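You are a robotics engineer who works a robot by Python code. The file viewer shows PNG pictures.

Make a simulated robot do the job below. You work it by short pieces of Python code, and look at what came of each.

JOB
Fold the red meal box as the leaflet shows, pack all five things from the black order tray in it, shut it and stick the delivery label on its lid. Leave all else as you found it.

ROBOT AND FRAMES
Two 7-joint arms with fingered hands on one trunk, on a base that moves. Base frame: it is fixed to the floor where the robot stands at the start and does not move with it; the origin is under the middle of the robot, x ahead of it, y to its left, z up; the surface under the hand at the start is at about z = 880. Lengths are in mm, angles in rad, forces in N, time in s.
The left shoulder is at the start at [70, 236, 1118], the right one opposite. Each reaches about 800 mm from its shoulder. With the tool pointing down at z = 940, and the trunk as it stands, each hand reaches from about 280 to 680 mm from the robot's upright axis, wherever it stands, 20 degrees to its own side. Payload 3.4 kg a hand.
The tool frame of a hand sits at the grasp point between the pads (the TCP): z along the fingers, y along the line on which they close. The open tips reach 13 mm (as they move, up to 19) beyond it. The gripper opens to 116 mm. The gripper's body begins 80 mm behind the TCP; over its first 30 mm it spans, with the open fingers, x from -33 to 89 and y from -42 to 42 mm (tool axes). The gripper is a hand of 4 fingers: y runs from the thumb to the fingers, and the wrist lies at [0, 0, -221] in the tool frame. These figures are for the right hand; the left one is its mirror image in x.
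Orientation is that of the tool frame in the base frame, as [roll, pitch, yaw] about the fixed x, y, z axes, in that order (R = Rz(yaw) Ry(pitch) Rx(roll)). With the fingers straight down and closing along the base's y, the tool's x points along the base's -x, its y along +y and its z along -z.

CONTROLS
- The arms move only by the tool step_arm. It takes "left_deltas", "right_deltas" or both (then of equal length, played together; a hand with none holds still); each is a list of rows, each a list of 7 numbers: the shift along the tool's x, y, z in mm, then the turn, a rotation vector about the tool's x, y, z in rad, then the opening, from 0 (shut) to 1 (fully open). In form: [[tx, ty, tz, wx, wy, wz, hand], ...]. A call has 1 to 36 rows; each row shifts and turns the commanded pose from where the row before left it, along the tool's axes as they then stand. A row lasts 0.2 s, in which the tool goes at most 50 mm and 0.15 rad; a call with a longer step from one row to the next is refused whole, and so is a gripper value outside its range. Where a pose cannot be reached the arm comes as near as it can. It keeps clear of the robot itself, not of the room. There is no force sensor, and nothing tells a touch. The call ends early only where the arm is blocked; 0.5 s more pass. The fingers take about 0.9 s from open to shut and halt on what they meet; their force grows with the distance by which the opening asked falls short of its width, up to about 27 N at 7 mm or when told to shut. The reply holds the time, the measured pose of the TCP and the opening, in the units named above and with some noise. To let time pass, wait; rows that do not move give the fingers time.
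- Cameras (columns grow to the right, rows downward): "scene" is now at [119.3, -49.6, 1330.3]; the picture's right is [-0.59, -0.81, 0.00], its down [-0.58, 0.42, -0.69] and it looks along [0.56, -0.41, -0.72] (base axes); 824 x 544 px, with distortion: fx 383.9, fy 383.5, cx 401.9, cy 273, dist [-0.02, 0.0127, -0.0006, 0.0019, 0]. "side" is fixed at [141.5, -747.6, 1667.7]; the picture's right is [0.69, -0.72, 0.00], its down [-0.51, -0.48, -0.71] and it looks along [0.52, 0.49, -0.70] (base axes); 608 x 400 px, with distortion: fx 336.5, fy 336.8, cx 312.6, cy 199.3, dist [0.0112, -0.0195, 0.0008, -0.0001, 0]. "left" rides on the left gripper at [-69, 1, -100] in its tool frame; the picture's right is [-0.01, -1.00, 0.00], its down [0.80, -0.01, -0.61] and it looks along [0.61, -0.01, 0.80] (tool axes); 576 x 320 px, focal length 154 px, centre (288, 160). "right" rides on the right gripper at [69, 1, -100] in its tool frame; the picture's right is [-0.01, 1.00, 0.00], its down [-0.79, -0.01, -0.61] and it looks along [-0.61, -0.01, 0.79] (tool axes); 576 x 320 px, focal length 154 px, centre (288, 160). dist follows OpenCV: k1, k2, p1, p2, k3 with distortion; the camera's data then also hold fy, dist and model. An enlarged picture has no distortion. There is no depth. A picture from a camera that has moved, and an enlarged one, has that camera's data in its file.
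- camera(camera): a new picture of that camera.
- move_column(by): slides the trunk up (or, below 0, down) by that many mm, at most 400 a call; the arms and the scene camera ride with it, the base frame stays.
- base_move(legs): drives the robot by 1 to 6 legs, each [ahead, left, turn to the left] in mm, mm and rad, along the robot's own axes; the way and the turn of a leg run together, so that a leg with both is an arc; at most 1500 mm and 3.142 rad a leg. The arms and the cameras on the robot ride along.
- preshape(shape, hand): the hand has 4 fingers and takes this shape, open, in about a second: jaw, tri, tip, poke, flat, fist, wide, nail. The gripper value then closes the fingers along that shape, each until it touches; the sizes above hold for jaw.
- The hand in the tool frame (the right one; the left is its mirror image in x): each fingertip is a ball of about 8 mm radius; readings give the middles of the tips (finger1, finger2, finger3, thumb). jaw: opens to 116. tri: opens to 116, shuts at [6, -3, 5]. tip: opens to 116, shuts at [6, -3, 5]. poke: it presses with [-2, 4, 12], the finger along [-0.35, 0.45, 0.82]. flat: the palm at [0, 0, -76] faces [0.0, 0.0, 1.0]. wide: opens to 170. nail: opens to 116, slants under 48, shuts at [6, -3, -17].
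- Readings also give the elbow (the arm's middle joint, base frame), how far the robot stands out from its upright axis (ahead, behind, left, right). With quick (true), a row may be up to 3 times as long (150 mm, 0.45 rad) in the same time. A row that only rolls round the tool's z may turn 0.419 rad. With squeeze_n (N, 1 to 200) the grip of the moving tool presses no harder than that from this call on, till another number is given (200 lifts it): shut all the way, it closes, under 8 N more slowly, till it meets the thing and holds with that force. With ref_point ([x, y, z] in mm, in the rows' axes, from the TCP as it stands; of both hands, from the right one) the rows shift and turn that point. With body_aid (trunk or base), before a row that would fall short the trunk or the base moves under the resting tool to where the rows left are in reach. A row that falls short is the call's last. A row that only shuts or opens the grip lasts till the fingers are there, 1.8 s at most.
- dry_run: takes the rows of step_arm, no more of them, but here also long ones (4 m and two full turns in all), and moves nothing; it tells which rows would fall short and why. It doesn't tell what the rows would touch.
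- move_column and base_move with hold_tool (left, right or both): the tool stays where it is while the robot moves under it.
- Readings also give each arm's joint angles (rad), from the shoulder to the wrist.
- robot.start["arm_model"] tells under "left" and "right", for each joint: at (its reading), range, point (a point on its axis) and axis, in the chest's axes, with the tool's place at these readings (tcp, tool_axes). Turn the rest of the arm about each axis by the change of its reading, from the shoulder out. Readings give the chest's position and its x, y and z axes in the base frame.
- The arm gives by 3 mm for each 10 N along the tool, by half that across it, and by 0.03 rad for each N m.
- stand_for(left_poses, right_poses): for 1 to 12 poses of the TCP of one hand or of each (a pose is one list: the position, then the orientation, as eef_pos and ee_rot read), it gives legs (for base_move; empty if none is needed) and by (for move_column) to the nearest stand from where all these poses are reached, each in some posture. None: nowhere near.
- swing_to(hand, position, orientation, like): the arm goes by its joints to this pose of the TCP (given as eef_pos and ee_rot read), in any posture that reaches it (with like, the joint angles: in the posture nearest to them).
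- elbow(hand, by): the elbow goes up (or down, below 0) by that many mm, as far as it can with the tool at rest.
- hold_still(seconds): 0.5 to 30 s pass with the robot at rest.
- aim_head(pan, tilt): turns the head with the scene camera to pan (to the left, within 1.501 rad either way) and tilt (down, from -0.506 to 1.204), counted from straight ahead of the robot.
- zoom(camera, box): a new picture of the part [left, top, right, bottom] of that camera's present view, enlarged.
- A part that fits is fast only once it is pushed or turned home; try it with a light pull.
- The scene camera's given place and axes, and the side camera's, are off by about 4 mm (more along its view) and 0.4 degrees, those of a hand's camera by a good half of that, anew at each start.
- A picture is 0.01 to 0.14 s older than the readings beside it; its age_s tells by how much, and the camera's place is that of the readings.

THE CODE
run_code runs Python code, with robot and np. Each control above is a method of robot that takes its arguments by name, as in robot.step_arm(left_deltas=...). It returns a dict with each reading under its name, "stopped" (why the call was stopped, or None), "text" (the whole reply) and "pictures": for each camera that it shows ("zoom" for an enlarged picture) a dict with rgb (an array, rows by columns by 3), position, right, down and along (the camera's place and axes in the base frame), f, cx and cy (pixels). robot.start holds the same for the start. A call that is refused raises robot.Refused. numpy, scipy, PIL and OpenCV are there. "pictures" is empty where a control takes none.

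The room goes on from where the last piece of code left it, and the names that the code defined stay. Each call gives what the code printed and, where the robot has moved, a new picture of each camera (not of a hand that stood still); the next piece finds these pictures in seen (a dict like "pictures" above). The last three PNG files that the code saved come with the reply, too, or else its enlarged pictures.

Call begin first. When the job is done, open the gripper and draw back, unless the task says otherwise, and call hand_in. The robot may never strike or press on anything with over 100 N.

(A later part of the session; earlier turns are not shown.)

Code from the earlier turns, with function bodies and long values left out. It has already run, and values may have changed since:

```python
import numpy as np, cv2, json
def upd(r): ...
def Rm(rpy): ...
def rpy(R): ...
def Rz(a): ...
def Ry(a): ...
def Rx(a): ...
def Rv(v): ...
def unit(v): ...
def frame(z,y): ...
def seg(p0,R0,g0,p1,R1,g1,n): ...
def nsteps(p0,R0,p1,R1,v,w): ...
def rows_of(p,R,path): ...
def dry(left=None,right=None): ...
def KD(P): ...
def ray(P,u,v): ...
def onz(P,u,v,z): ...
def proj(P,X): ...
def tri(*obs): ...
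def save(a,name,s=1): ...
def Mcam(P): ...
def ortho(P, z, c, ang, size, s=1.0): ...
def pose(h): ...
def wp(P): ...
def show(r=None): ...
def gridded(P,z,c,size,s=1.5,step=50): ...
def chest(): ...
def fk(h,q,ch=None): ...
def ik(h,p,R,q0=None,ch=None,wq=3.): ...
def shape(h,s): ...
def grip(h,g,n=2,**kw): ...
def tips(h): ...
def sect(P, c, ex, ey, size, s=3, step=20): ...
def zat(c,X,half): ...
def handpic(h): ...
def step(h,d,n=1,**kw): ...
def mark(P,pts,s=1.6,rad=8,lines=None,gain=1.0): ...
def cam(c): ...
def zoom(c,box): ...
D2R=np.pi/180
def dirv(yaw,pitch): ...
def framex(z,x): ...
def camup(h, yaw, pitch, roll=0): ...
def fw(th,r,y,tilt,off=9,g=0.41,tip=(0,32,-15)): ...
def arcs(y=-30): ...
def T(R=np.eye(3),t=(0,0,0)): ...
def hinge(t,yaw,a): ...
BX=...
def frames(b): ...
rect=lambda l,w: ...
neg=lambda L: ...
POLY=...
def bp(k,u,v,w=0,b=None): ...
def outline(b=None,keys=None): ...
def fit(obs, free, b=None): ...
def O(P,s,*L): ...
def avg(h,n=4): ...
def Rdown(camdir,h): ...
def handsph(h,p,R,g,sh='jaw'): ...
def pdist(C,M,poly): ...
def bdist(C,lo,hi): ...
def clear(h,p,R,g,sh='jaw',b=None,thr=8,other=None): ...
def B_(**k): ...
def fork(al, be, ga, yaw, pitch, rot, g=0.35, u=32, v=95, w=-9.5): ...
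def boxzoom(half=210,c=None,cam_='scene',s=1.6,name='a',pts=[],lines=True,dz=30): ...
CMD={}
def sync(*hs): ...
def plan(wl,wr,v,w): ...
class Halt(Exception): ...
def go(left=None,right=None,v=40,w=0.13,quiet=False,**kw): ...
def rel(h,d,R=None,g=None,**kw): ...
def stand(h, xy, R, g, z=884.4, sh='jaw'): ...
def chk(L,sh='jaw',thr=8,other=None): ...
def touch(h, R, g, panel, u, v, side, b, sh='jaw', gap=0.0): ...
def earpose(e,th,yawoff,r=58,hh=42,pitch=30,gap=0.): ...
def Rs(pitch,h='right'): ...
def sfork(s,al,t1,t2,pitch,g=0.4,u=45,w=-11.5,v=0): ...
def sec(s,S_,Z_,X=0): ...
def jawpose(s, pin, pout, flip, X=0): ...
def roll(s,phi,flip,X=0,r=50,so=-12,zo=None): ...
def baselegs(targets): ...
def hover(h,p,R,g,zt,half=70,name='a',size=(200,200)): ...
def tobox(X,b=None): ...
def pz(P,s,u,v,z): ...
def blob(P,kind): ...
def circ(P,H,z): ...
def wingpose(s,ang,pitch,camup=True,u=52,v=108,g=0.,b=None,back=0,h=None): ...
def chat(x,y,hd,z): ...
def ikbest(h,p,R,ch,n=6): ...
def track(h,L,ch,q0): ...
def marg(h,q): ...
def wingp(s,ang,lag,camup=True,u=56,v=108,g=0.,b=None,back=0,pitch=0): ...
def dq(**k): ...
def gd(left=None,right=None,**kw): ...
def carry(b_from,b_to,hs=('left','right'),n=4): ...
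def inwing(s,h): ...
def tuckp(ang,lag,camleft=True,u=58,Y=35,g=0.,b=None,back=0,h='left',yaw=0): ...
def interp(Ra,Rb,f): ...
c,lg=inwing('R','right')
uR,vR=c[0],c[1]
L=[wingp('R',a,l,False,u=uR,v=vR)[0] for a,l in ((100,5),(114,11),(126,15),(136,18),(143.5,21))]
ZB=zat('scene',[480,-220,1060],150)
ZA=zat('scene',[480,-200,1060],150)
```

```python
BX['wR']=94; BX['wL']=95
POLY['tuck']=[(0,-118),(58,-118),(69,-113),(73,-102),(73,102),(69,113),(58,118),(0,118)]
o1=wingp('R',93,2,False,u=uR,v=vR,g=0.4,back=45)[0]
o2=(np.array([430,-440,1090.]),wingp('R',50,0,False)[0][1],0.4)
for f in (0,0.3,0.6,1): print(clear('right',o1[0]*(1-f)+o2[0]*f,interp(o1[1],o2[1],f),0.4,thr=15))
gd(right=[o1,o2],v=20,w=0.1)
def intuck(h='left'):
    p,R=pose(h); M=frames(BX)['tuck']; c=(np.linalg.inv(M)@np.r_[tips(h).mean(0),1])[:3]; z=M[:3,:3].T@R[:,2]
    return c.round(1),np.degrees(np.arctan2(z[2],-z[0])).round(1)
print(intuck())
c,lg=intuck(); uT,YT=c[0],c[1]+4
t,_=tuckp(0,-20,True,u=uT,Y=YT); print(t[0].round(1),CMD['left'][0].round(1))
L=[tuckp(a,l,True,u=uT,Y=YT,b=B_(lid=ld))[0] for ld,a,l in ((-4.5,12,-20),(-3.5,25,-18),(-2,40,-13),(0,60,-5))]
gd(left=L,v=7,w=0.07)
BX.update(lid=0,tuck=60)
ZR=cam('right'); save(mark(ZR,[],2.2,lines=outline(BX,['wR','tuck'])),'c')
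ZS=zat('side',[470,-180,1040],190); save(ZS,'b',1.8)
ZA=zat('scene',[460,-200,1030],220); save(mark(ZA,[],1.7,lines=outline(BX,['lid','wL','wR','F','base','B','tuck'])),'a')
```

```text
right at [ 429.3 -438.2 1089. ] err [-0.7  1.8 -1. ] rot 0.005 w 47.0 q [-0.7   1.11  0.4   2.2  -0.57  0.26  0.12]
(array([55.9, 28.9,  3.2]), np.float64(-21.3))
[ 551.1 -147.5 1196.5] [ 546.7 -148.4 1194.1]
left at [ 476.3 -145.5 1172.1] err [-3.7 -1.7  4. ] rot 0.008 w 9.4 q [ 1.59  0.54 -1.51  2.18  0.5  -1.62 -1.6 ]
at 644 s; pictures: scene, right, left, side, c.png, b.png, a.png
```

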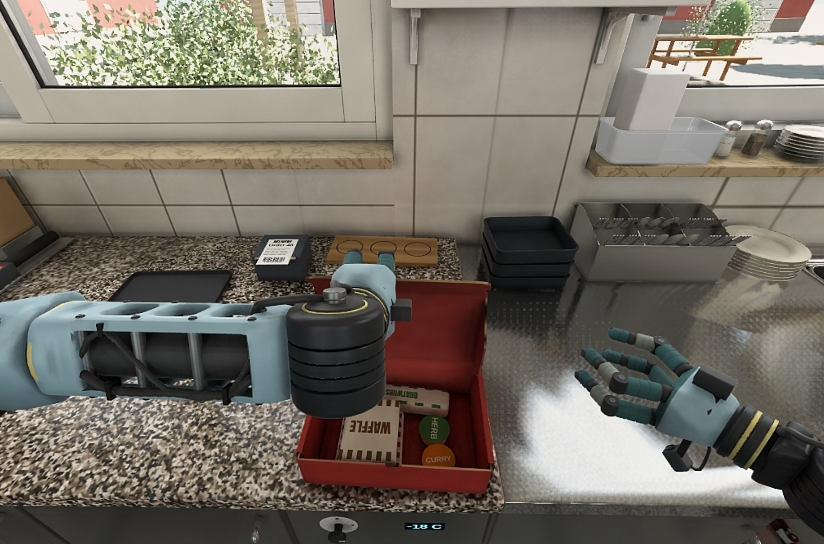

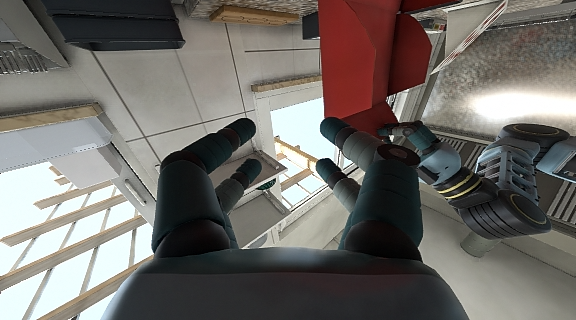

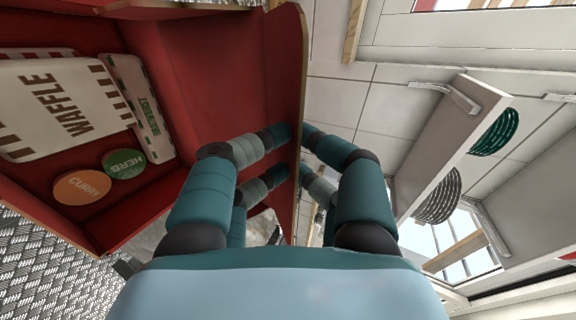

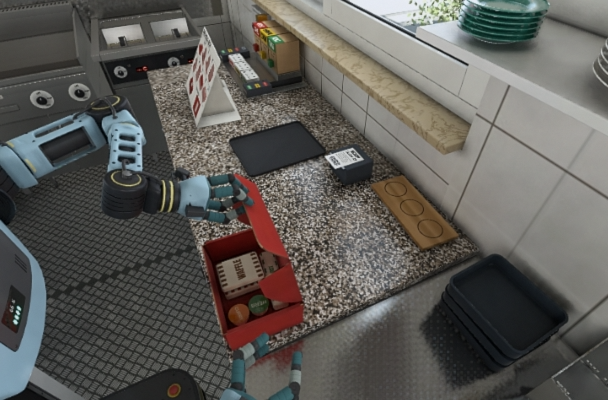

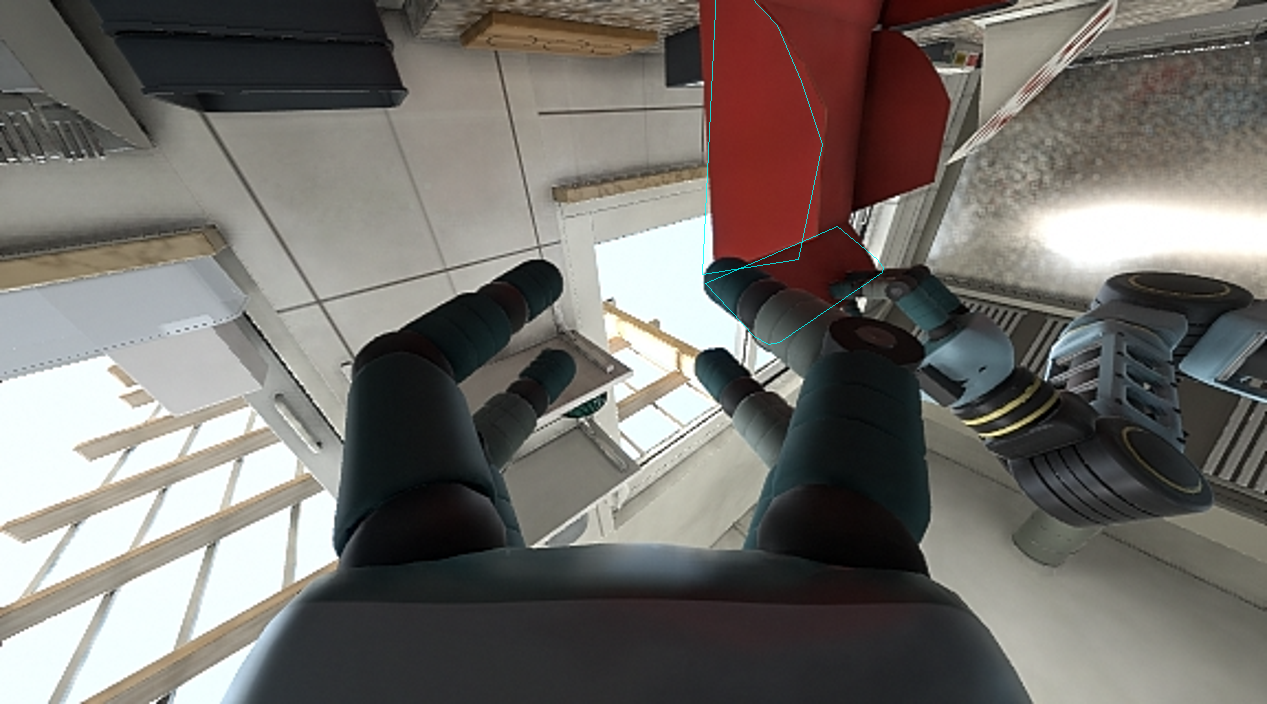

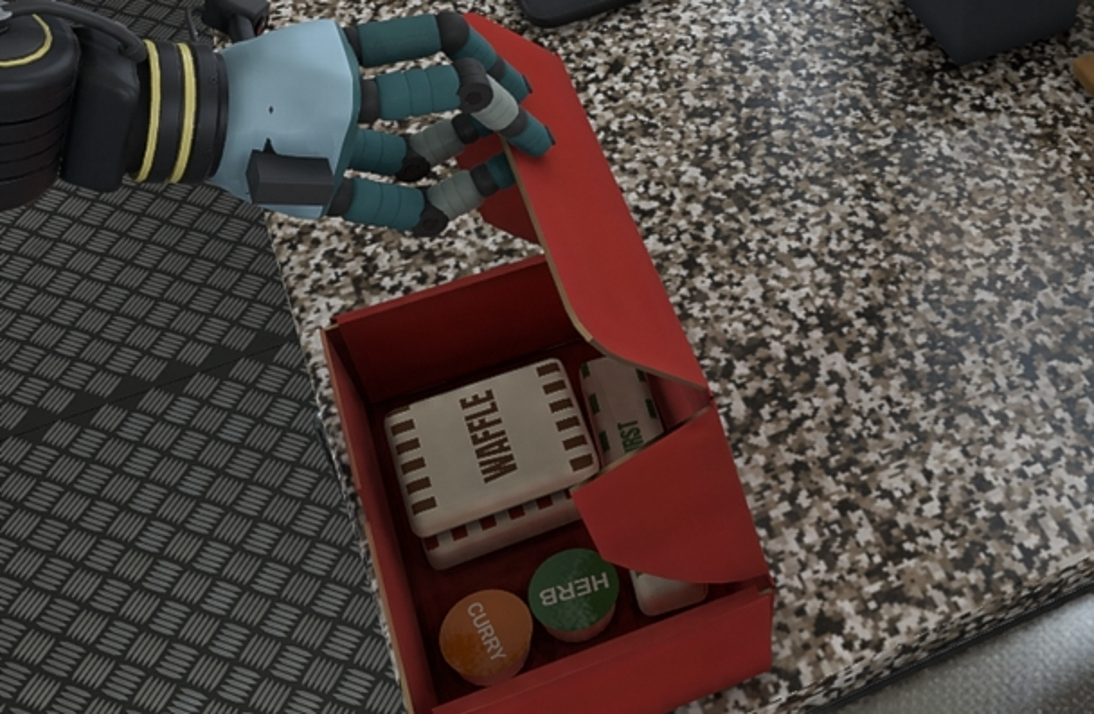

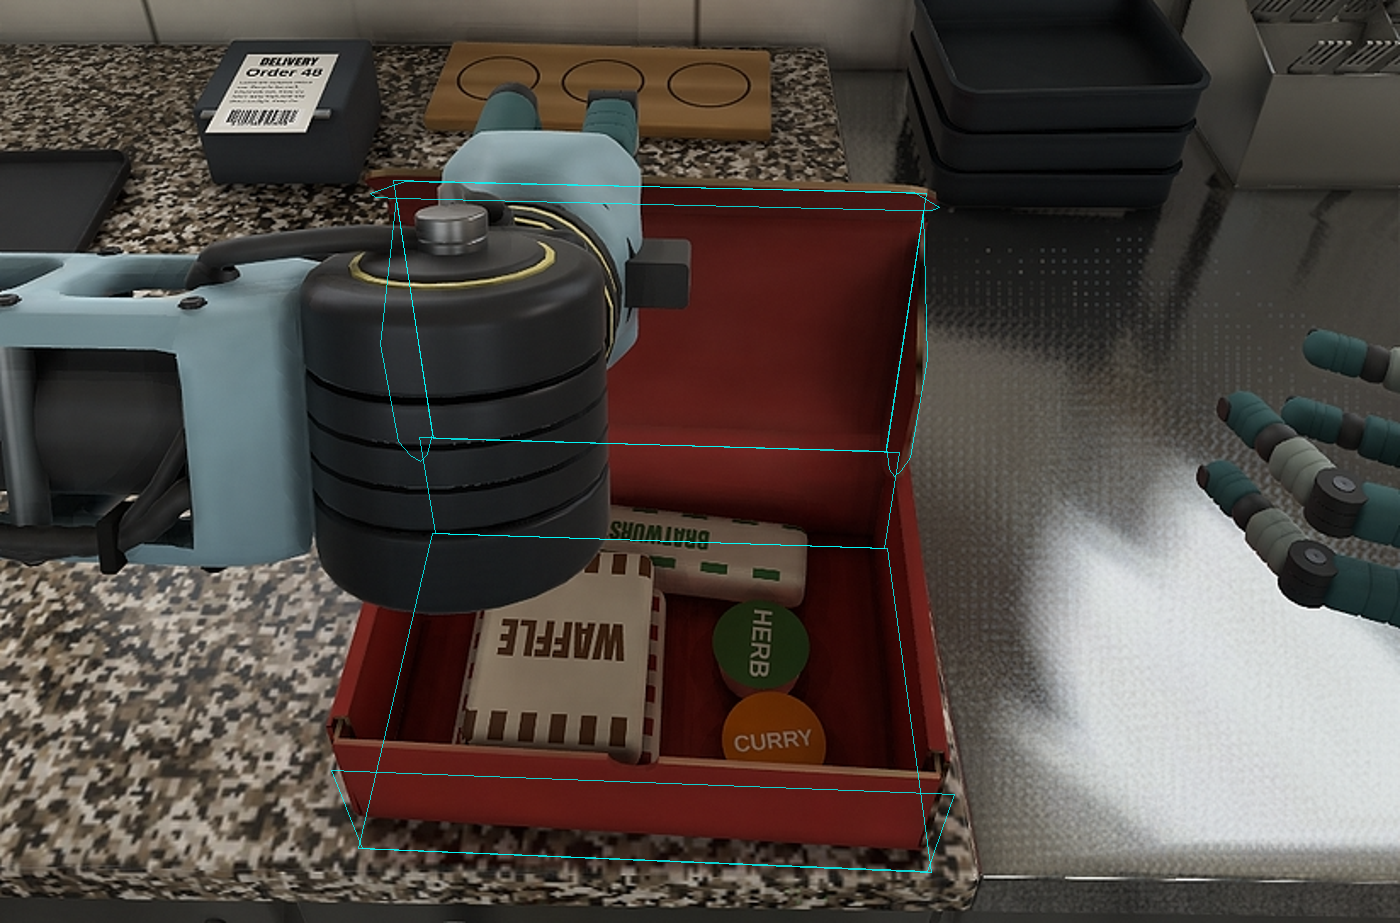

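```python
Rv_=framex(dirv(90,50),[0,0.766,0.643])   # camera above the hand
Rv2=framex(dirv(90,40),[0,-0.64,-0.766])   # camera below the hand, looks about level
t=(np.array([445,-450,990.]),Rv2,0.9)
print(clear('right',*t,thr=25),dq(right=[t]))
gd(right=t,v=20,w=0.1)
ZR=cam('right'); im=mark(ZR,[],2.2,lines=outline(BX,['wR','tuck','sR','lid','F','B'])); save(im[::-1,::-1],'c')
ZS=zat('side',[440,-200,930],150); save(ZS,'b',1.8)
```

```text
every row is in reach
right at [ 444.  -449.1  990.1] err [-1.   0.9  0.1] rot 0.004 w 103.2 q [ 0.7   0.99 -0.64  1.36 -1.16  1.5   0.12]
at 647 s; pictures: scene, right, side, c.png, b.png
```

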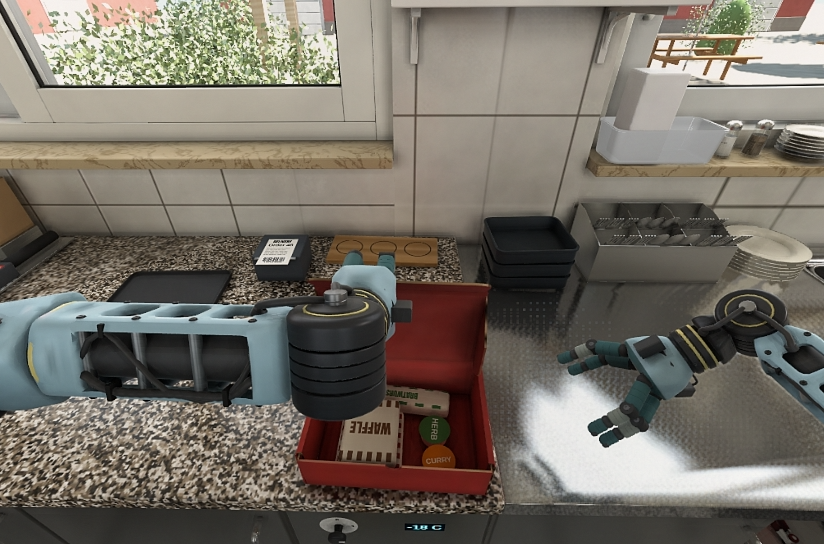

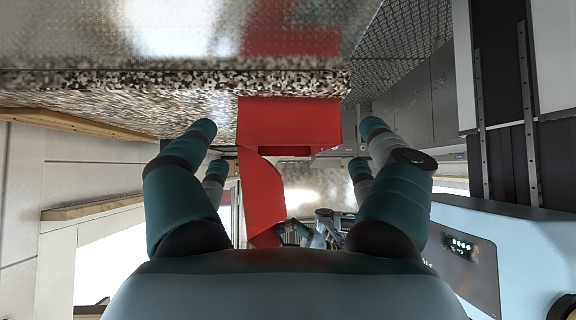

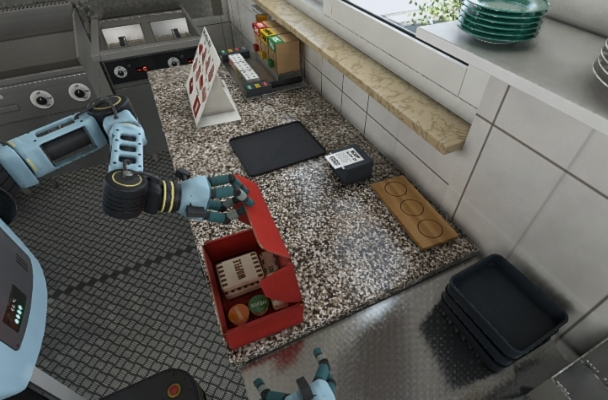

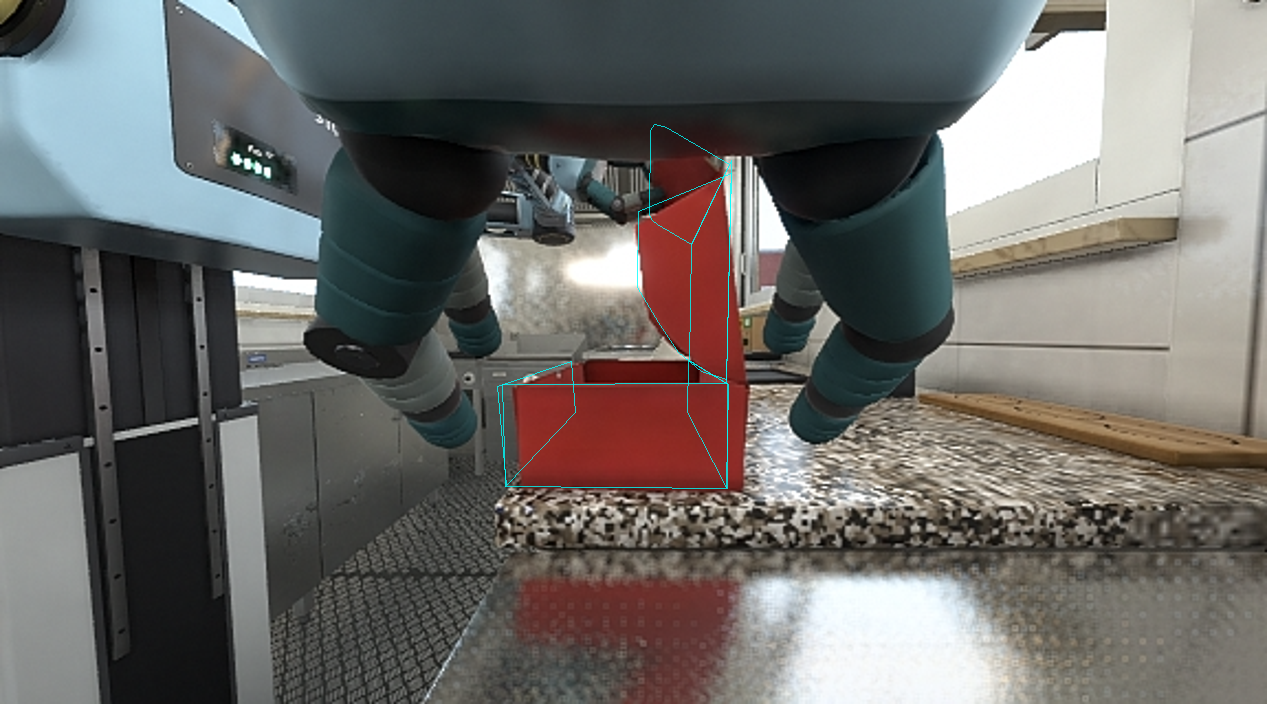

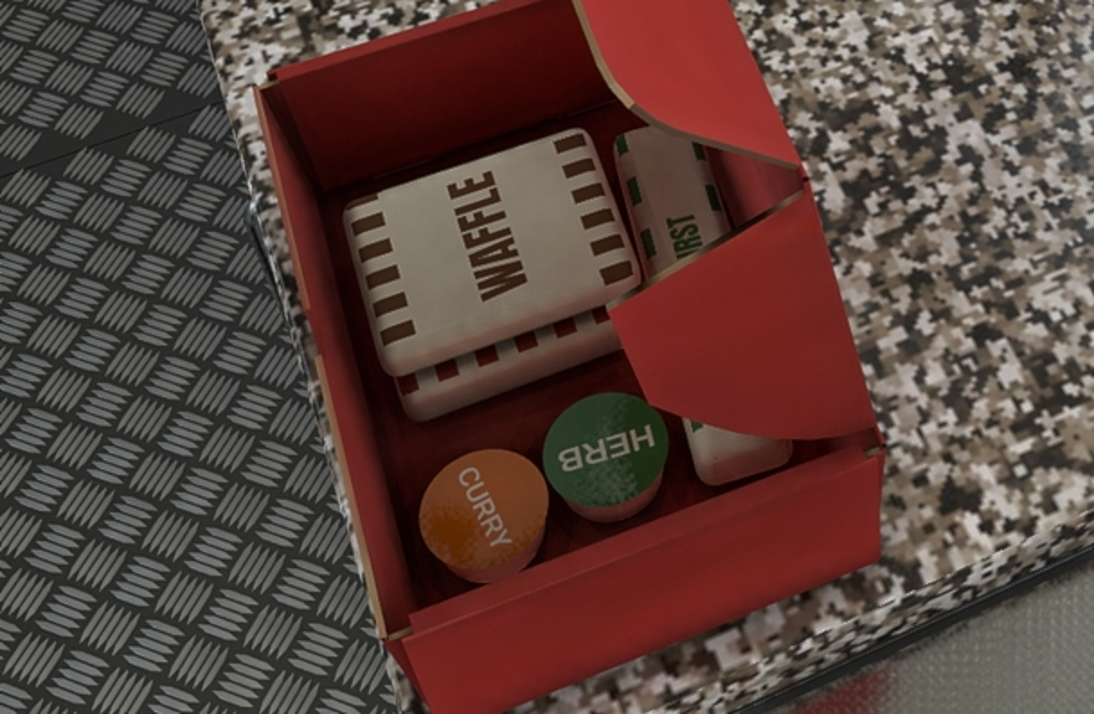

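```python
def side(name='c',keys=['wR','tuck','sR','lid','F','B'],box=[170,50,406,270],b=None,s=2):
    Z=zoom('right',box); im=mark(Z,[],s,lines=outline(b or BX,keys) if keys else None); save(im[::-1,::-1],name); return Z
def OF(P,s,*L):
    H,W=P['rgb'].shape[:2]; return O(P,s,*[(int(W*s)-1-u,int(H*s)-1-v,*rest) for u,v,*rest in L])
ob=OF(ZR,2.2,(743,490,'sR',0,88,-2),(746,386,'sR',82,88,-2),(516,387,'sR',82,-88,-2),(519,489,'sR',0,-88,-2),(725,176,'lid',172,-123.5),(639,216,'wR',72,137))
fit(ob,['x','lid'])
Rv3=framex(dirv(90,30),[0,-0.5,-0.866])
t=(np.array([450,-440,1085.]),Rv3,1.0)
gd(right=t,v=20,w=0.1)
ZR=side('c',box=[140,20,436,250],s=2.4)
```

```text
{'x': 449.9, 'lid': 5.4} res mm [-0.4  0.8  1.7  2.  -0.7  2.  -0.5  1.9 -0.9 12.3  1.2 -3.4]
right at [ 448.8 -441.1 1085.7] err [-1.2 -1.1  0.7] rot 0.008 w 114.6 q [ 0.79  1.   -0.56  1.38 -1.    1.58  0.24]
at 649 s; pictures: scene, right, side, c.png
```

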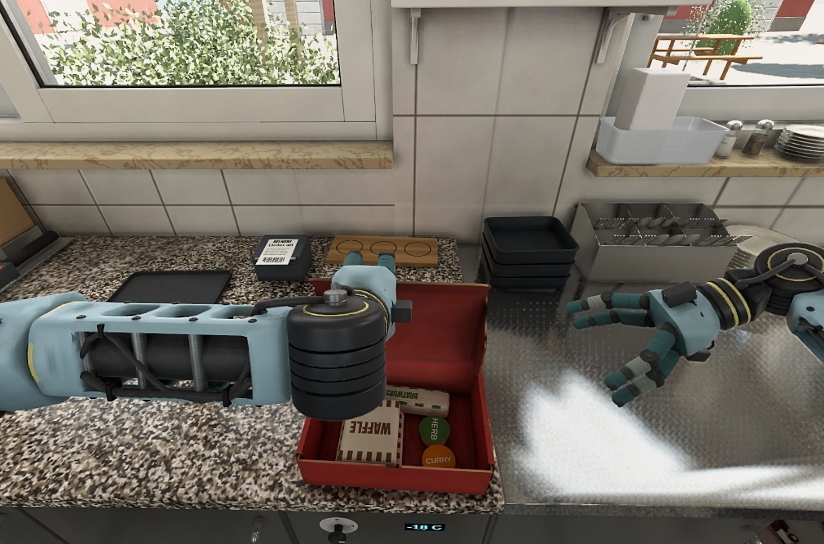

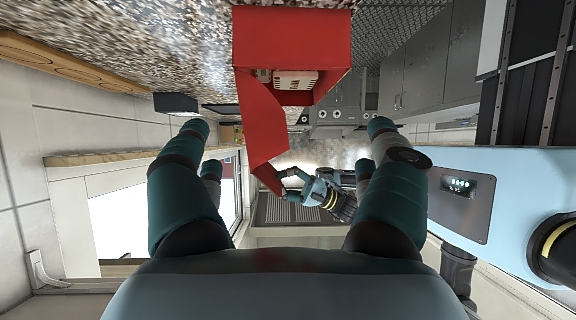

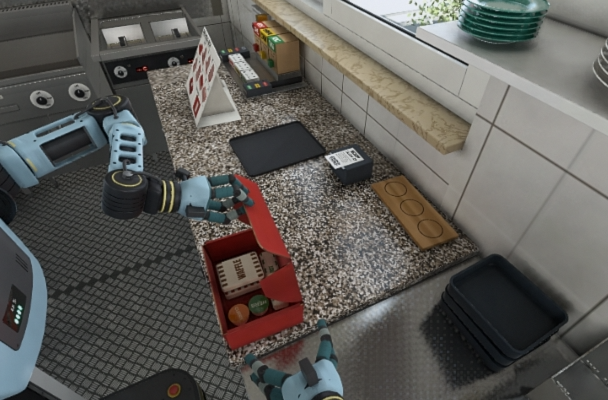

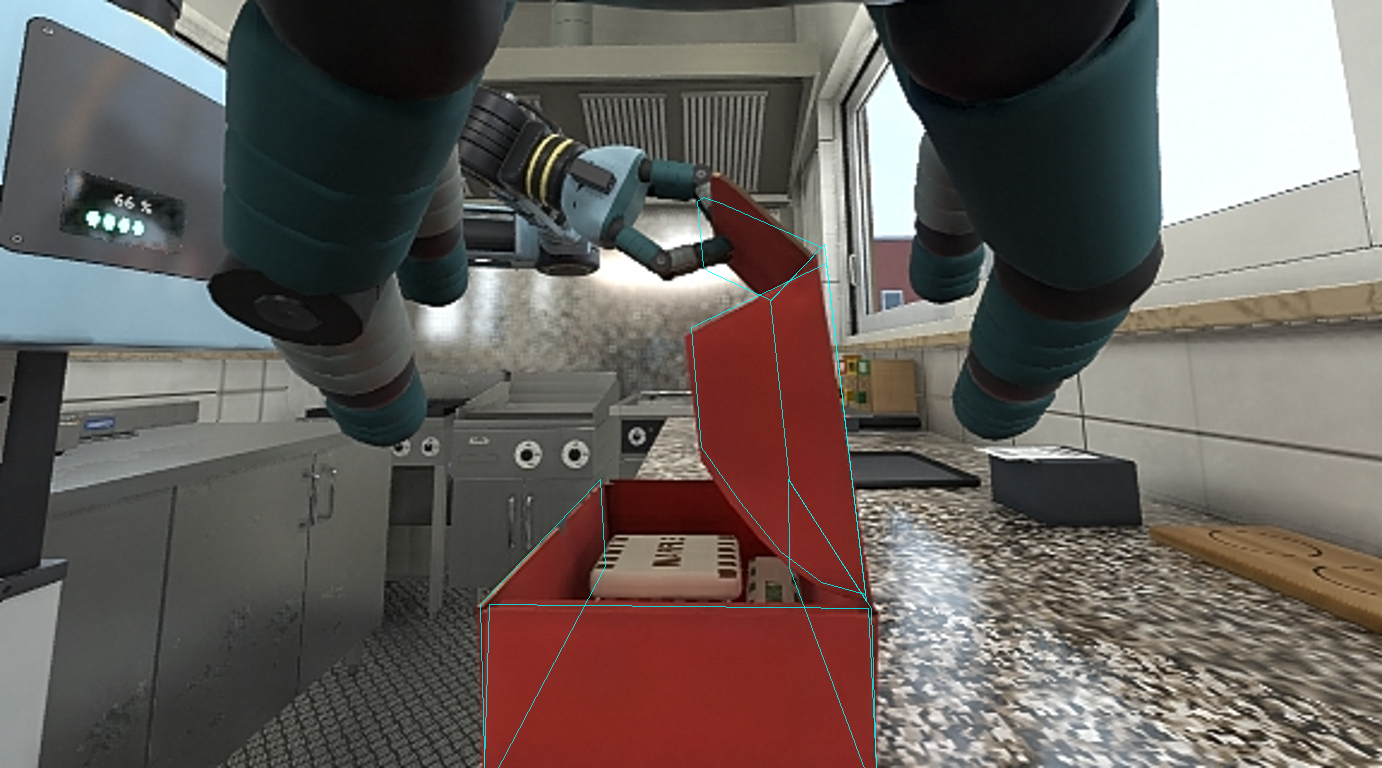

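```python
b=dict(BX)
fit(OF(ZR,2.4,(819,256,'lid',173,-123.5),(687,337,'wR',72,137),(712,177,'tuck',71,-110),(877,613,'sR',82,88,-2),(486,611,'sR',82,-88,-2),(760,293,'lid',173,123.5)),['x','z','lid','tuck'],b)
BX.update(x=b['x'],lid=b['lid'],tuck=b['tuck'])
print(intuck())
c,lg=intuck()
t,_=tuckp(BX['tuck'],lg,True,u=c[0],Y=YT); print(t[0].round(1),CMD['left'][0].round(1))
for ld,a,l in ((0,52,-10),(-8,62,-8),(-12,75,-5),(-13,88,0)):
    print(tuckp(a,l,True,u=c[0],Y=YT,b=B_(lid=ld))[0][0].round(1))
```

```text
{'x': 451.4, 'z': 881.8, 'lid': 7.6, 'tuck': 43.0} res mm [ 2.6  4.2  1.2  1.   2.1  1.8  2.2  0.1 -2.6  1.4 -5.6 -9.2]
(array([54.9, 30. , -0.7]), np.float64(-14.5))
[ 477.4 -142.9 1173.9] [ 480.  -143.8 1168.1]
[ 499.4 -144.1 1174.1]
[ 522.2 -145.2 1170.4]
[ 529.2 -145.6 1160.3]
[ 527.6 -145.5 1148.4]
at 649 s; pictures: none, as the robot has not moved
```

```python
uT=55.
def tk(ld,a,l,dz=-4,dx=2,g=0.):
    t=tuckp(a,l,True,u=uT,Y=YT,b=B_(lid=ld),g=g)[0]; return (t[0]+[dx,0,dz],t[1],g)
gd(left=[tk(*a) for a in ((0,50,-14),(-7,60,-12),(-10,74,-10),(-11,88,-6))],v=7,w=0.07)
BX.update(lid=-11,tuck=88)
ZR=side('c',box=[140,0,436,240],s=2.4)
```

```text
left at [ 519.8 -148.7 1145.1] err [-3.2 -3.5  1.8] rot 0.007 w 7.9 q [ 1.48  0.52 -1.71  2.08 -0.02 -1.51 -1.45]
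at 652 s; pictures: scene, left, side, c.png
```

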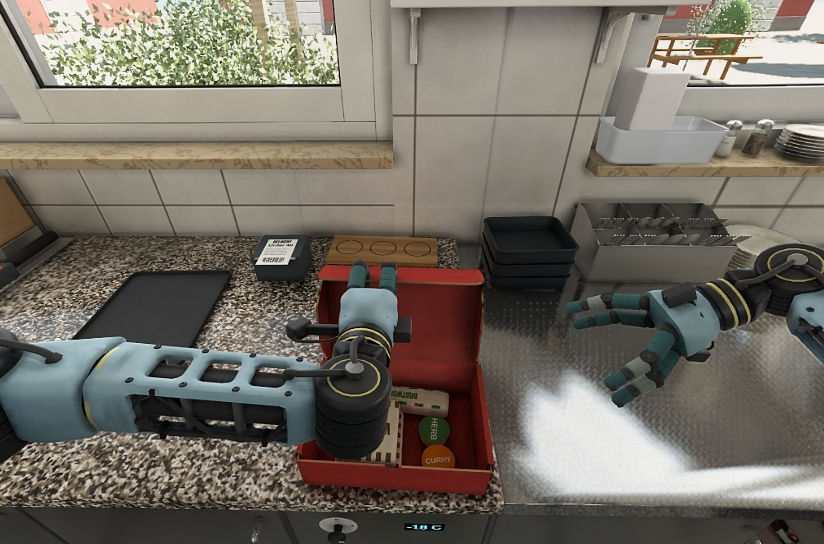

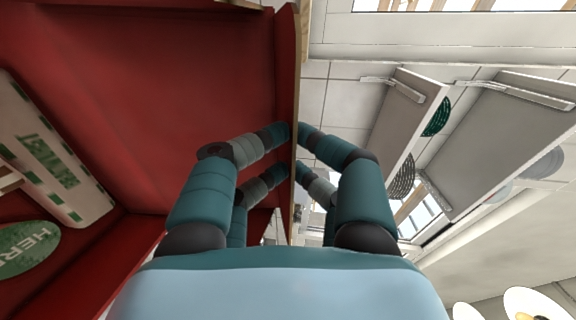

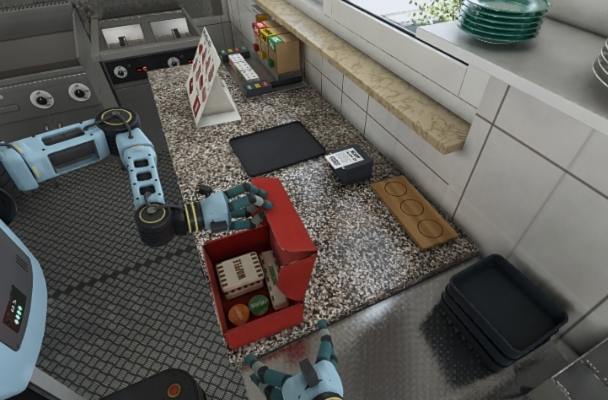

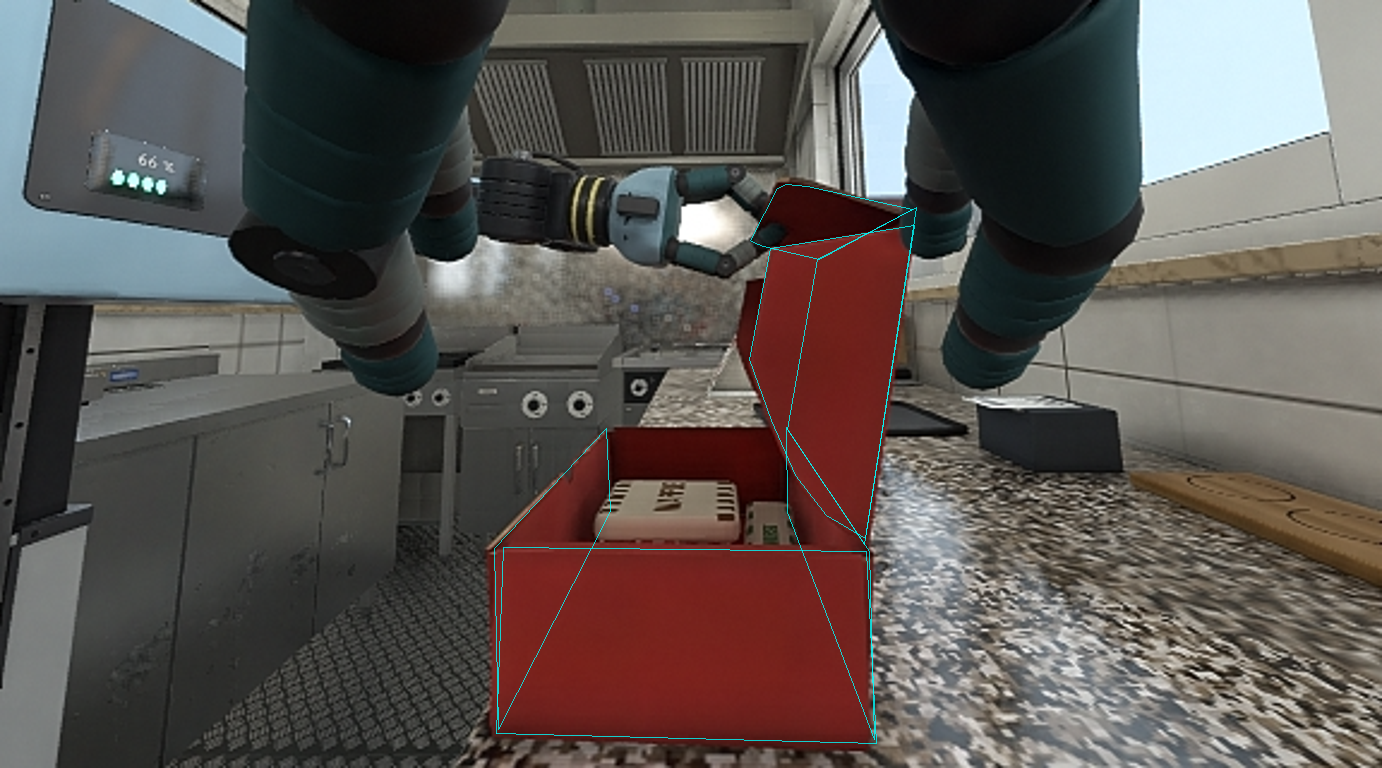

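```python
print([clear('left',*tk(*a),b=B_(lid=a[0],tuck=a[1]),thr=10) for a in ((-12,100,0),(-12,113,5))])
gd(left=[tk(*a) for a in ((-12,100,-2),(-12,113,3))],v=6,w=0.06)
BX.update(lid=-12,tuck=112)
ZR=side('c',box=[140,0,436,240],s=2.4)
ZS=zat('side',[510,-200,1080],130); save(ZS,'b',1.8)
```

```text
['tuck:tip+- -5', 'tuck:tip+- -6']
left at [ 522.4 -148.1 1121.3] err [-2.7 -2.8  2.8] rot 0.010 w 8.6 q [ 1.4   0.47 -1.89  1.96 -0.44 -1.56 -1.26]
at 653 s; pictures: scene, left, side, c.png, b.png
```

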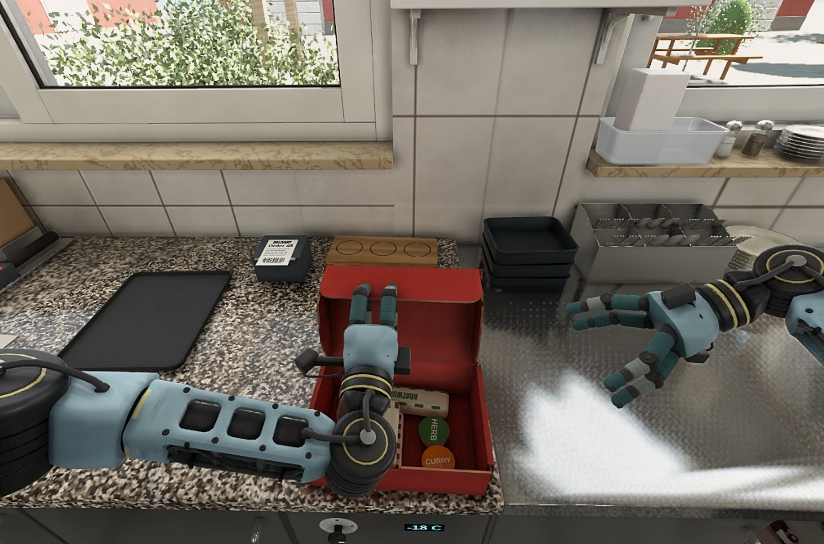

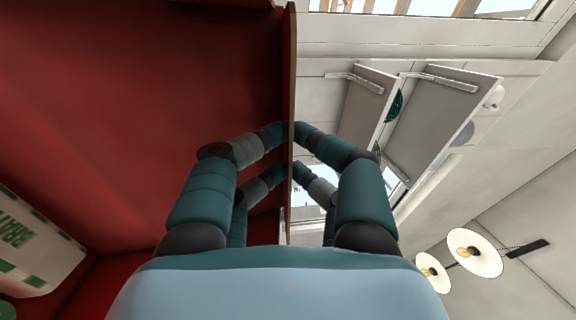

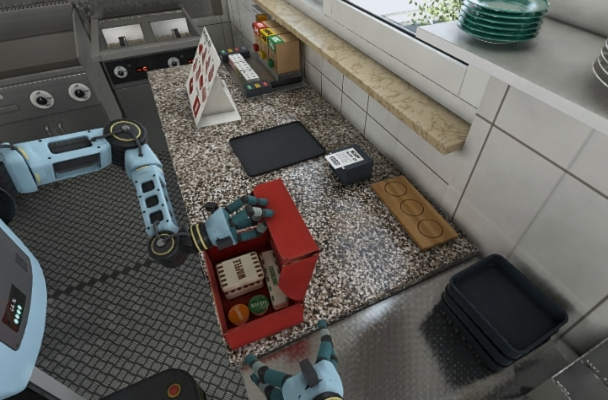

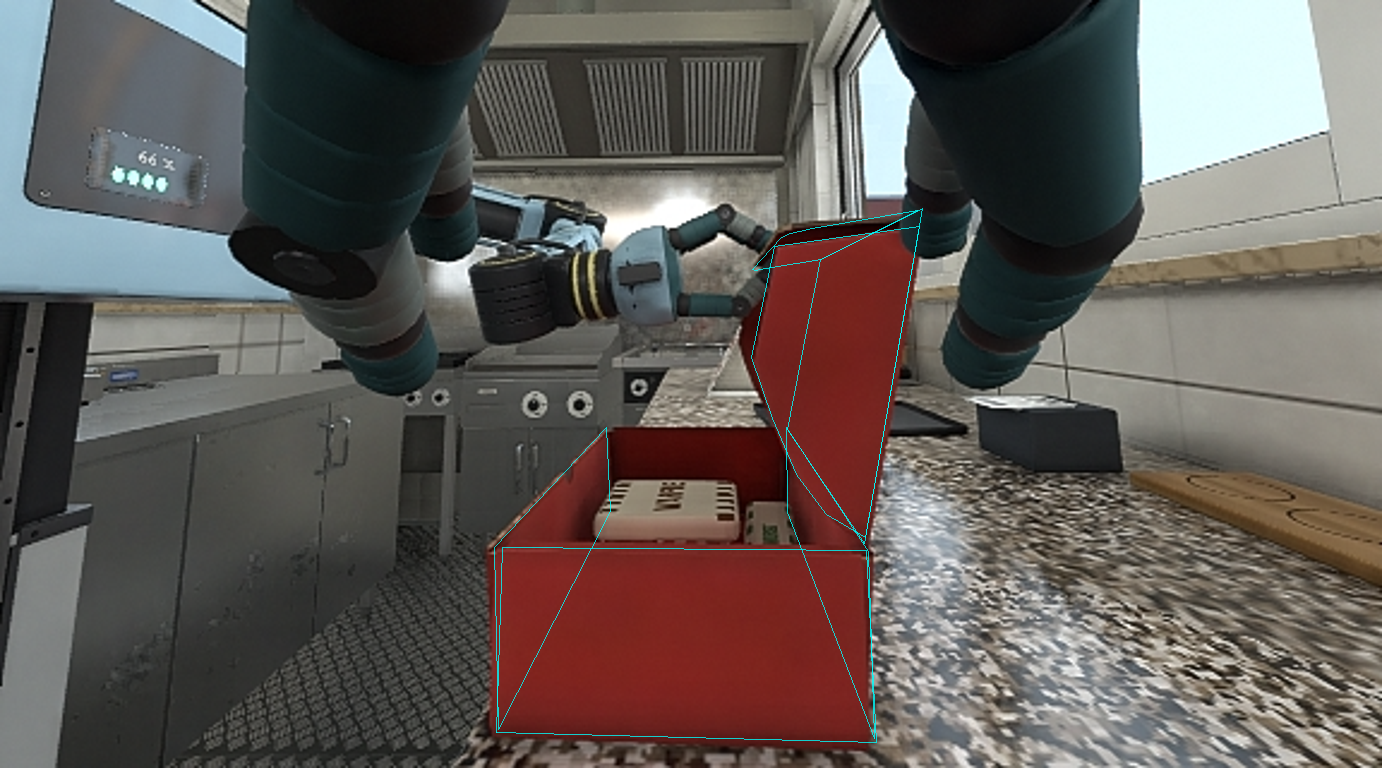

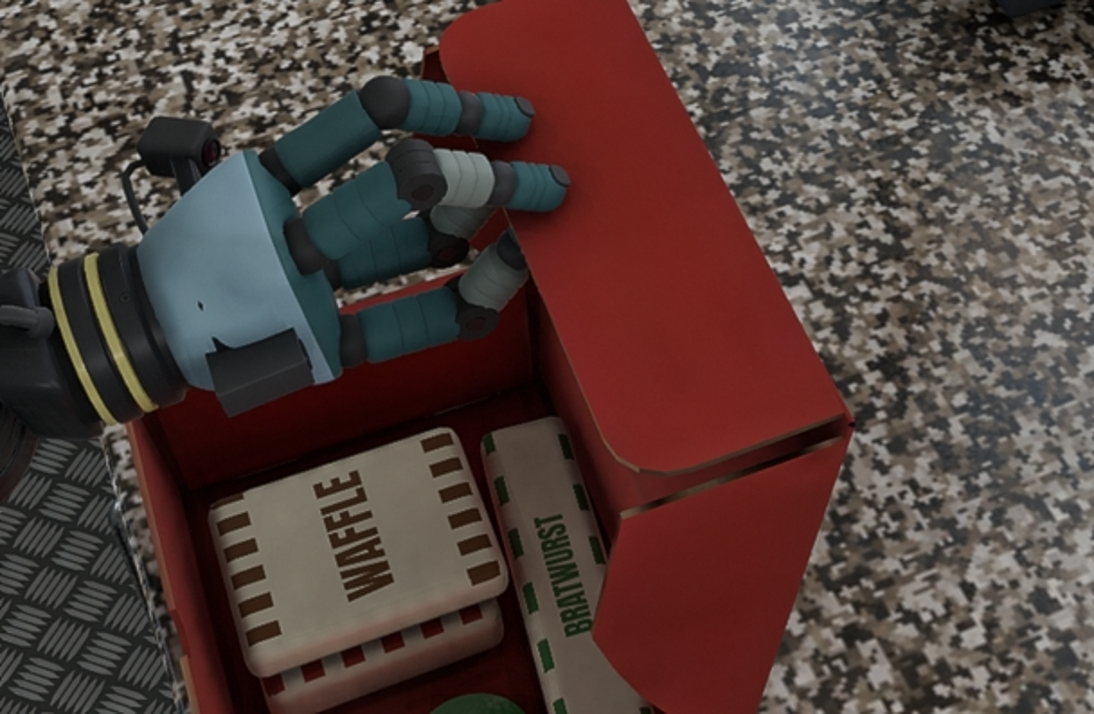

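```python
gd(left=[tk(*a) for a in ((-10,95,-2),(-7,80,-4))]+[tk(-3,67,-5,dz=-1)],v=7,w=0.07)
grip('left',0.35,2)
BX.update(lid=-3,tuck=66)
t=tk(-3,67,-5,dz=-1,g=0.35); back=(t[0]-t[1][:,2]*45,t[1],0.35)
gd(left=back,v=15)
ZR=side('c',box=[140,0,436,240],s=2.4)
ZS=zat('side',[490,-200,1040],170); save(ZS,'b',1.8)
```

```text
left at [ 502.  -146.3 1161.3] err [-1.8 -2.1 -1.2] rot 0.007 w 8.4 q [ 1.54  0.53 -1.54  2.12  0.37 -1.57 -1.6 ]
left at [ 460.5 -145.3 1180.6] err [-1.7 -3.3  1. ] rot 0.007 w 39.3 q [ 1.57  0.54 -1.5   2.26  0.42 -1.7  -1.58]
at 659 s; pictures: scene, left, side, c.png, b.png
```

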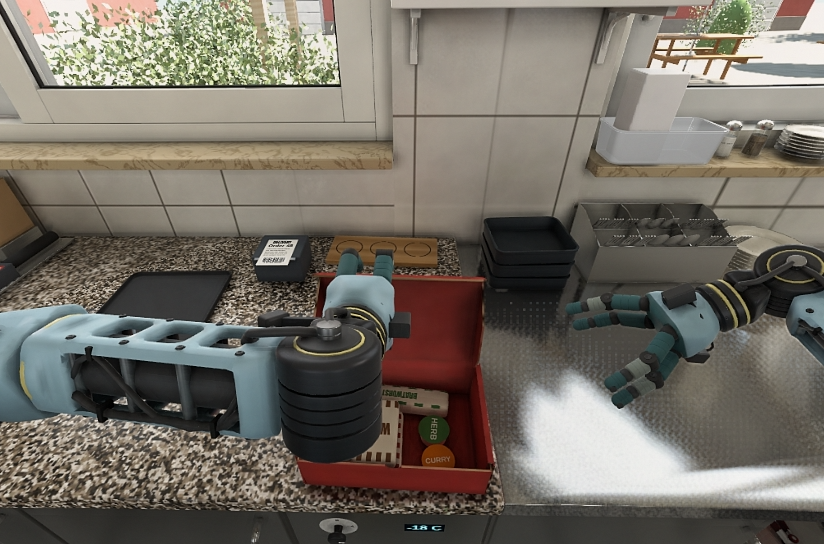

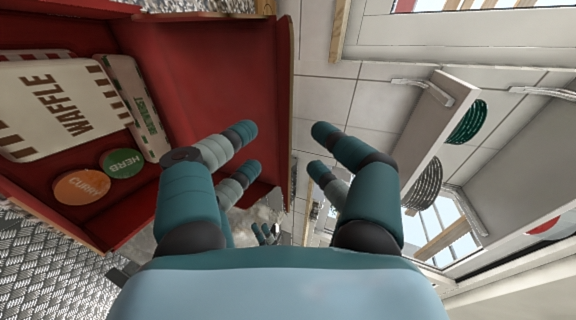

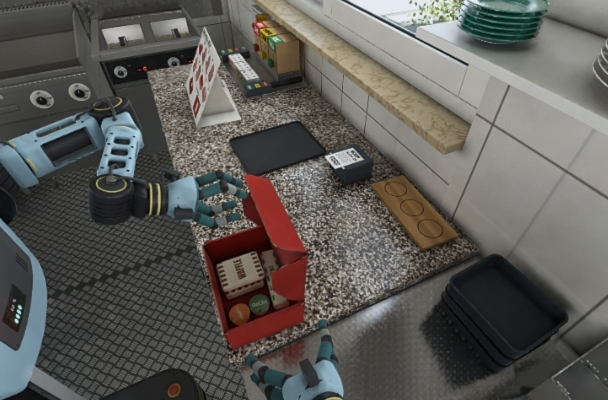

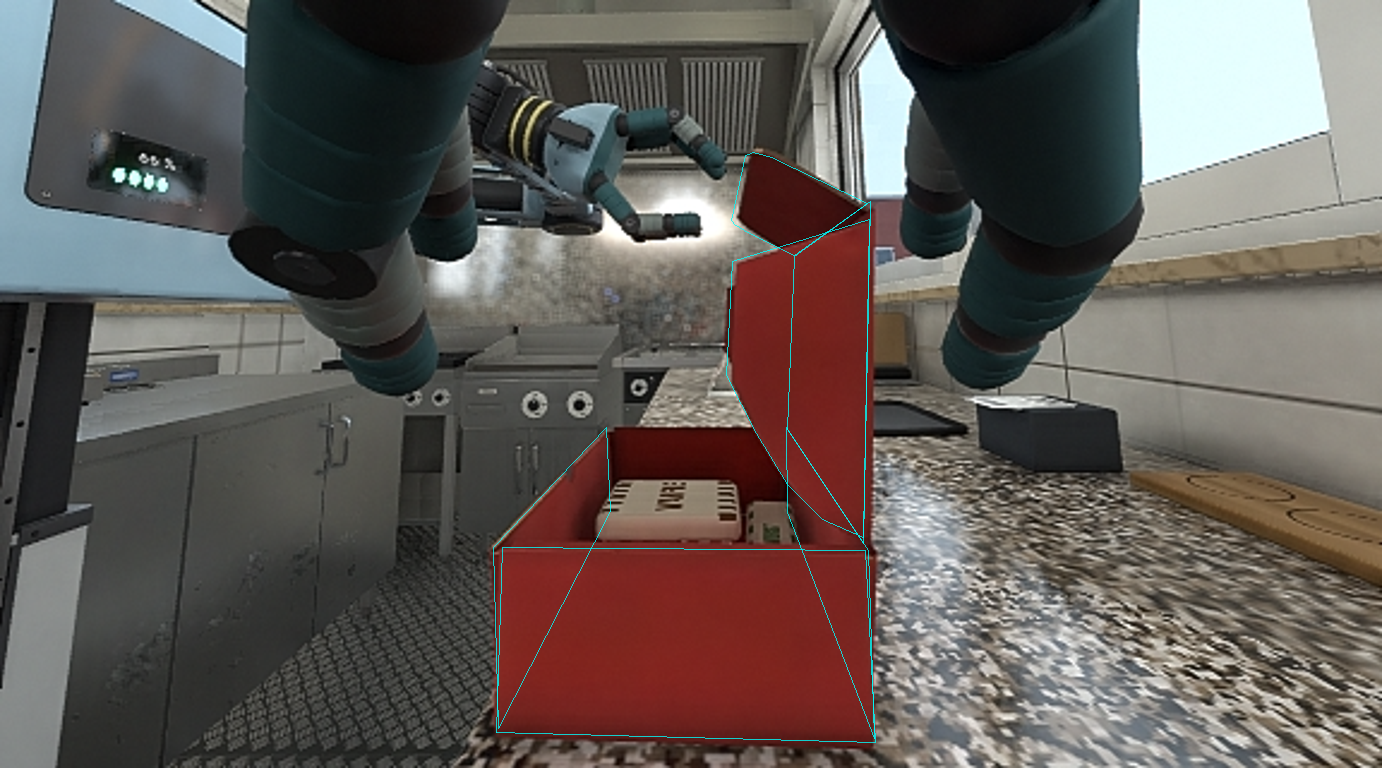

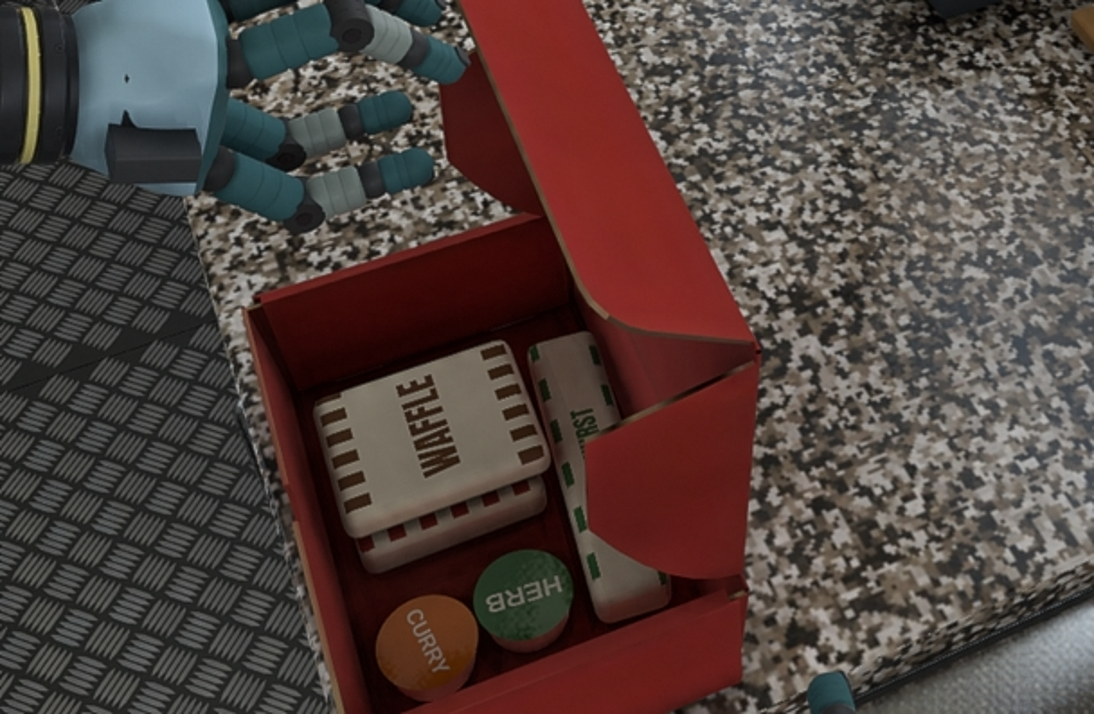

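```python
BX.update(x=452,tuck=65,lid=-3)
WW=-9.5
def corner(ld,tu,a,b_,Y=0,pitch=None,D=None):
    b=B_(lid=ld,tuck=tu); P=bp('tuck',b_,Y,WW,b); M=frames(b)['base']; ex,ey,ez=M[:3,0],M[:3,1],M[:3,2]
    if pitch is None: Q=bp('lid',173-a,Y,WW,b)
    else: Q=P+D*(ex*np.sin(pitch*D2R)+ez*np.cos(pitch*D2R))
    d=np.linalg.norm(Q-P); e=(Q-P)/d; z=np.cross(ey,e)
    if z[2]>0: z=-z
    R=framex(z,-ey); return ((P+Q)/2-5*z,R,float(np.clip((d/2-8)/58,0,1))),b
ST=[(-3,65,None,36,80),(5,72,None,36,84),(15,73,None,37,88),(25,73,None,38,90),(35,73,None,40,90),(45,73,32,42,None),(52,75,32,43,None),(57,80,32,45,None),(58,92,32,46,None),(58,104,32,47,None),(64,104,32,44,None),(70,101,32,34,None),(75,98,32,25,None),(80,95,32,13,None)]
LL=[]
for ld,tu,a,b_,pit in ST:
    t,b=corner(ld,tu,a,b_,0,pit,70); LL.append(t)
    tipb=tobox(bp('tuck',73,0,0,b)); print(ld,tu,t[0].round(),'pitch %.0f g %.2f'%(np.degrees(np.arcsin(-t[1][2,2])),t[2]),'tip X,Z',tipb[[0,2]].round(),clear('left',*t,b=b,thr=6))
t0=LL[0]; pre=(t0[0]+[0,0,30],t0[1],t0[2]); mid=(np.array([445,-165,1215.]),interp(CMD['left'][1],t0[1],0.7),t0[2])
print(dq(left=[mid,pre]+LL))
```

```text
-3 65 [ 561. -180. 1173.] pitch 80 g 0.47 tip X,Z [ 39. 289.] tuck:tip-+ 0
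5 72 [ 532. -179. 1163.] pitch 84 g 0.47 tip X,Z [  7. 272.] tuck:tip-+ 0
15 73 [ 499. -177. 1150.] pitch 88 g 0.47 tip X,Z [-24. 253.] tuck:tip++ 0
25 73 [ 468. -175. 1132.] pitch 90 g 0.47 tip X,Z [-53. 231.] tuck:tip++ 0
35 73 [ 439. -174. 1110.] pitch 90 g 0.47 tip X,Z [-76. 204.] tuck:tip++ 0
45 73 [ 416. -173. 1080.] pitch 85 g 0.47 tip X,Z [-95. 173.] lid:tip-- 0, tuck:tip++ 0
52 75 [ 403. -172. 1063.] pitch 86 g 0.48 tip X,Z [-104.  148.] lid:tip+- 0, tuck:tip++ 0
57 80 [ 394. -172. 1048.] pitch 78 g 0.48 tip X,Z [-104.  126.] lid:tip-- 0, tuck:tip++ 0
58 92 [ 395. -172. 1041.] pitch 69 g 0.45 tip X,Z [-93. 113.] lid:tip-- 0, tuck:tip-+ 0
58 104 [ 398. -172. 1038.] pitch 61 g 0.42 tip X,Z [-79. 107.] lid:tip+- 0, tuck:tip++ 0
64 104 [ 392. -171. 1024.] pitch 56 g 0.40 tip X,Z [-81.  89.] lid:tip+- 0, tuck:tip++ 0
70 101 [ 387. -171. 1014.] pitch 59 g 0.35 tip X,Z [-85.  72.] lid:tip+- 0, tuck:tip++ 0
75 98 [ 384. -171. 1005.] pitch 63 g 0.31 tip X,Z [-87.  57.] lid:tip+- 0, tuck:tip++ 0
80 95 [ 382. -171.  998.] pitch 71 g 0.26 tip X,Z [-88.  42.] lid:tip-- 0, tuck:tip++ 0
every row is in reach
at 659 s; pictures: scene, side
```

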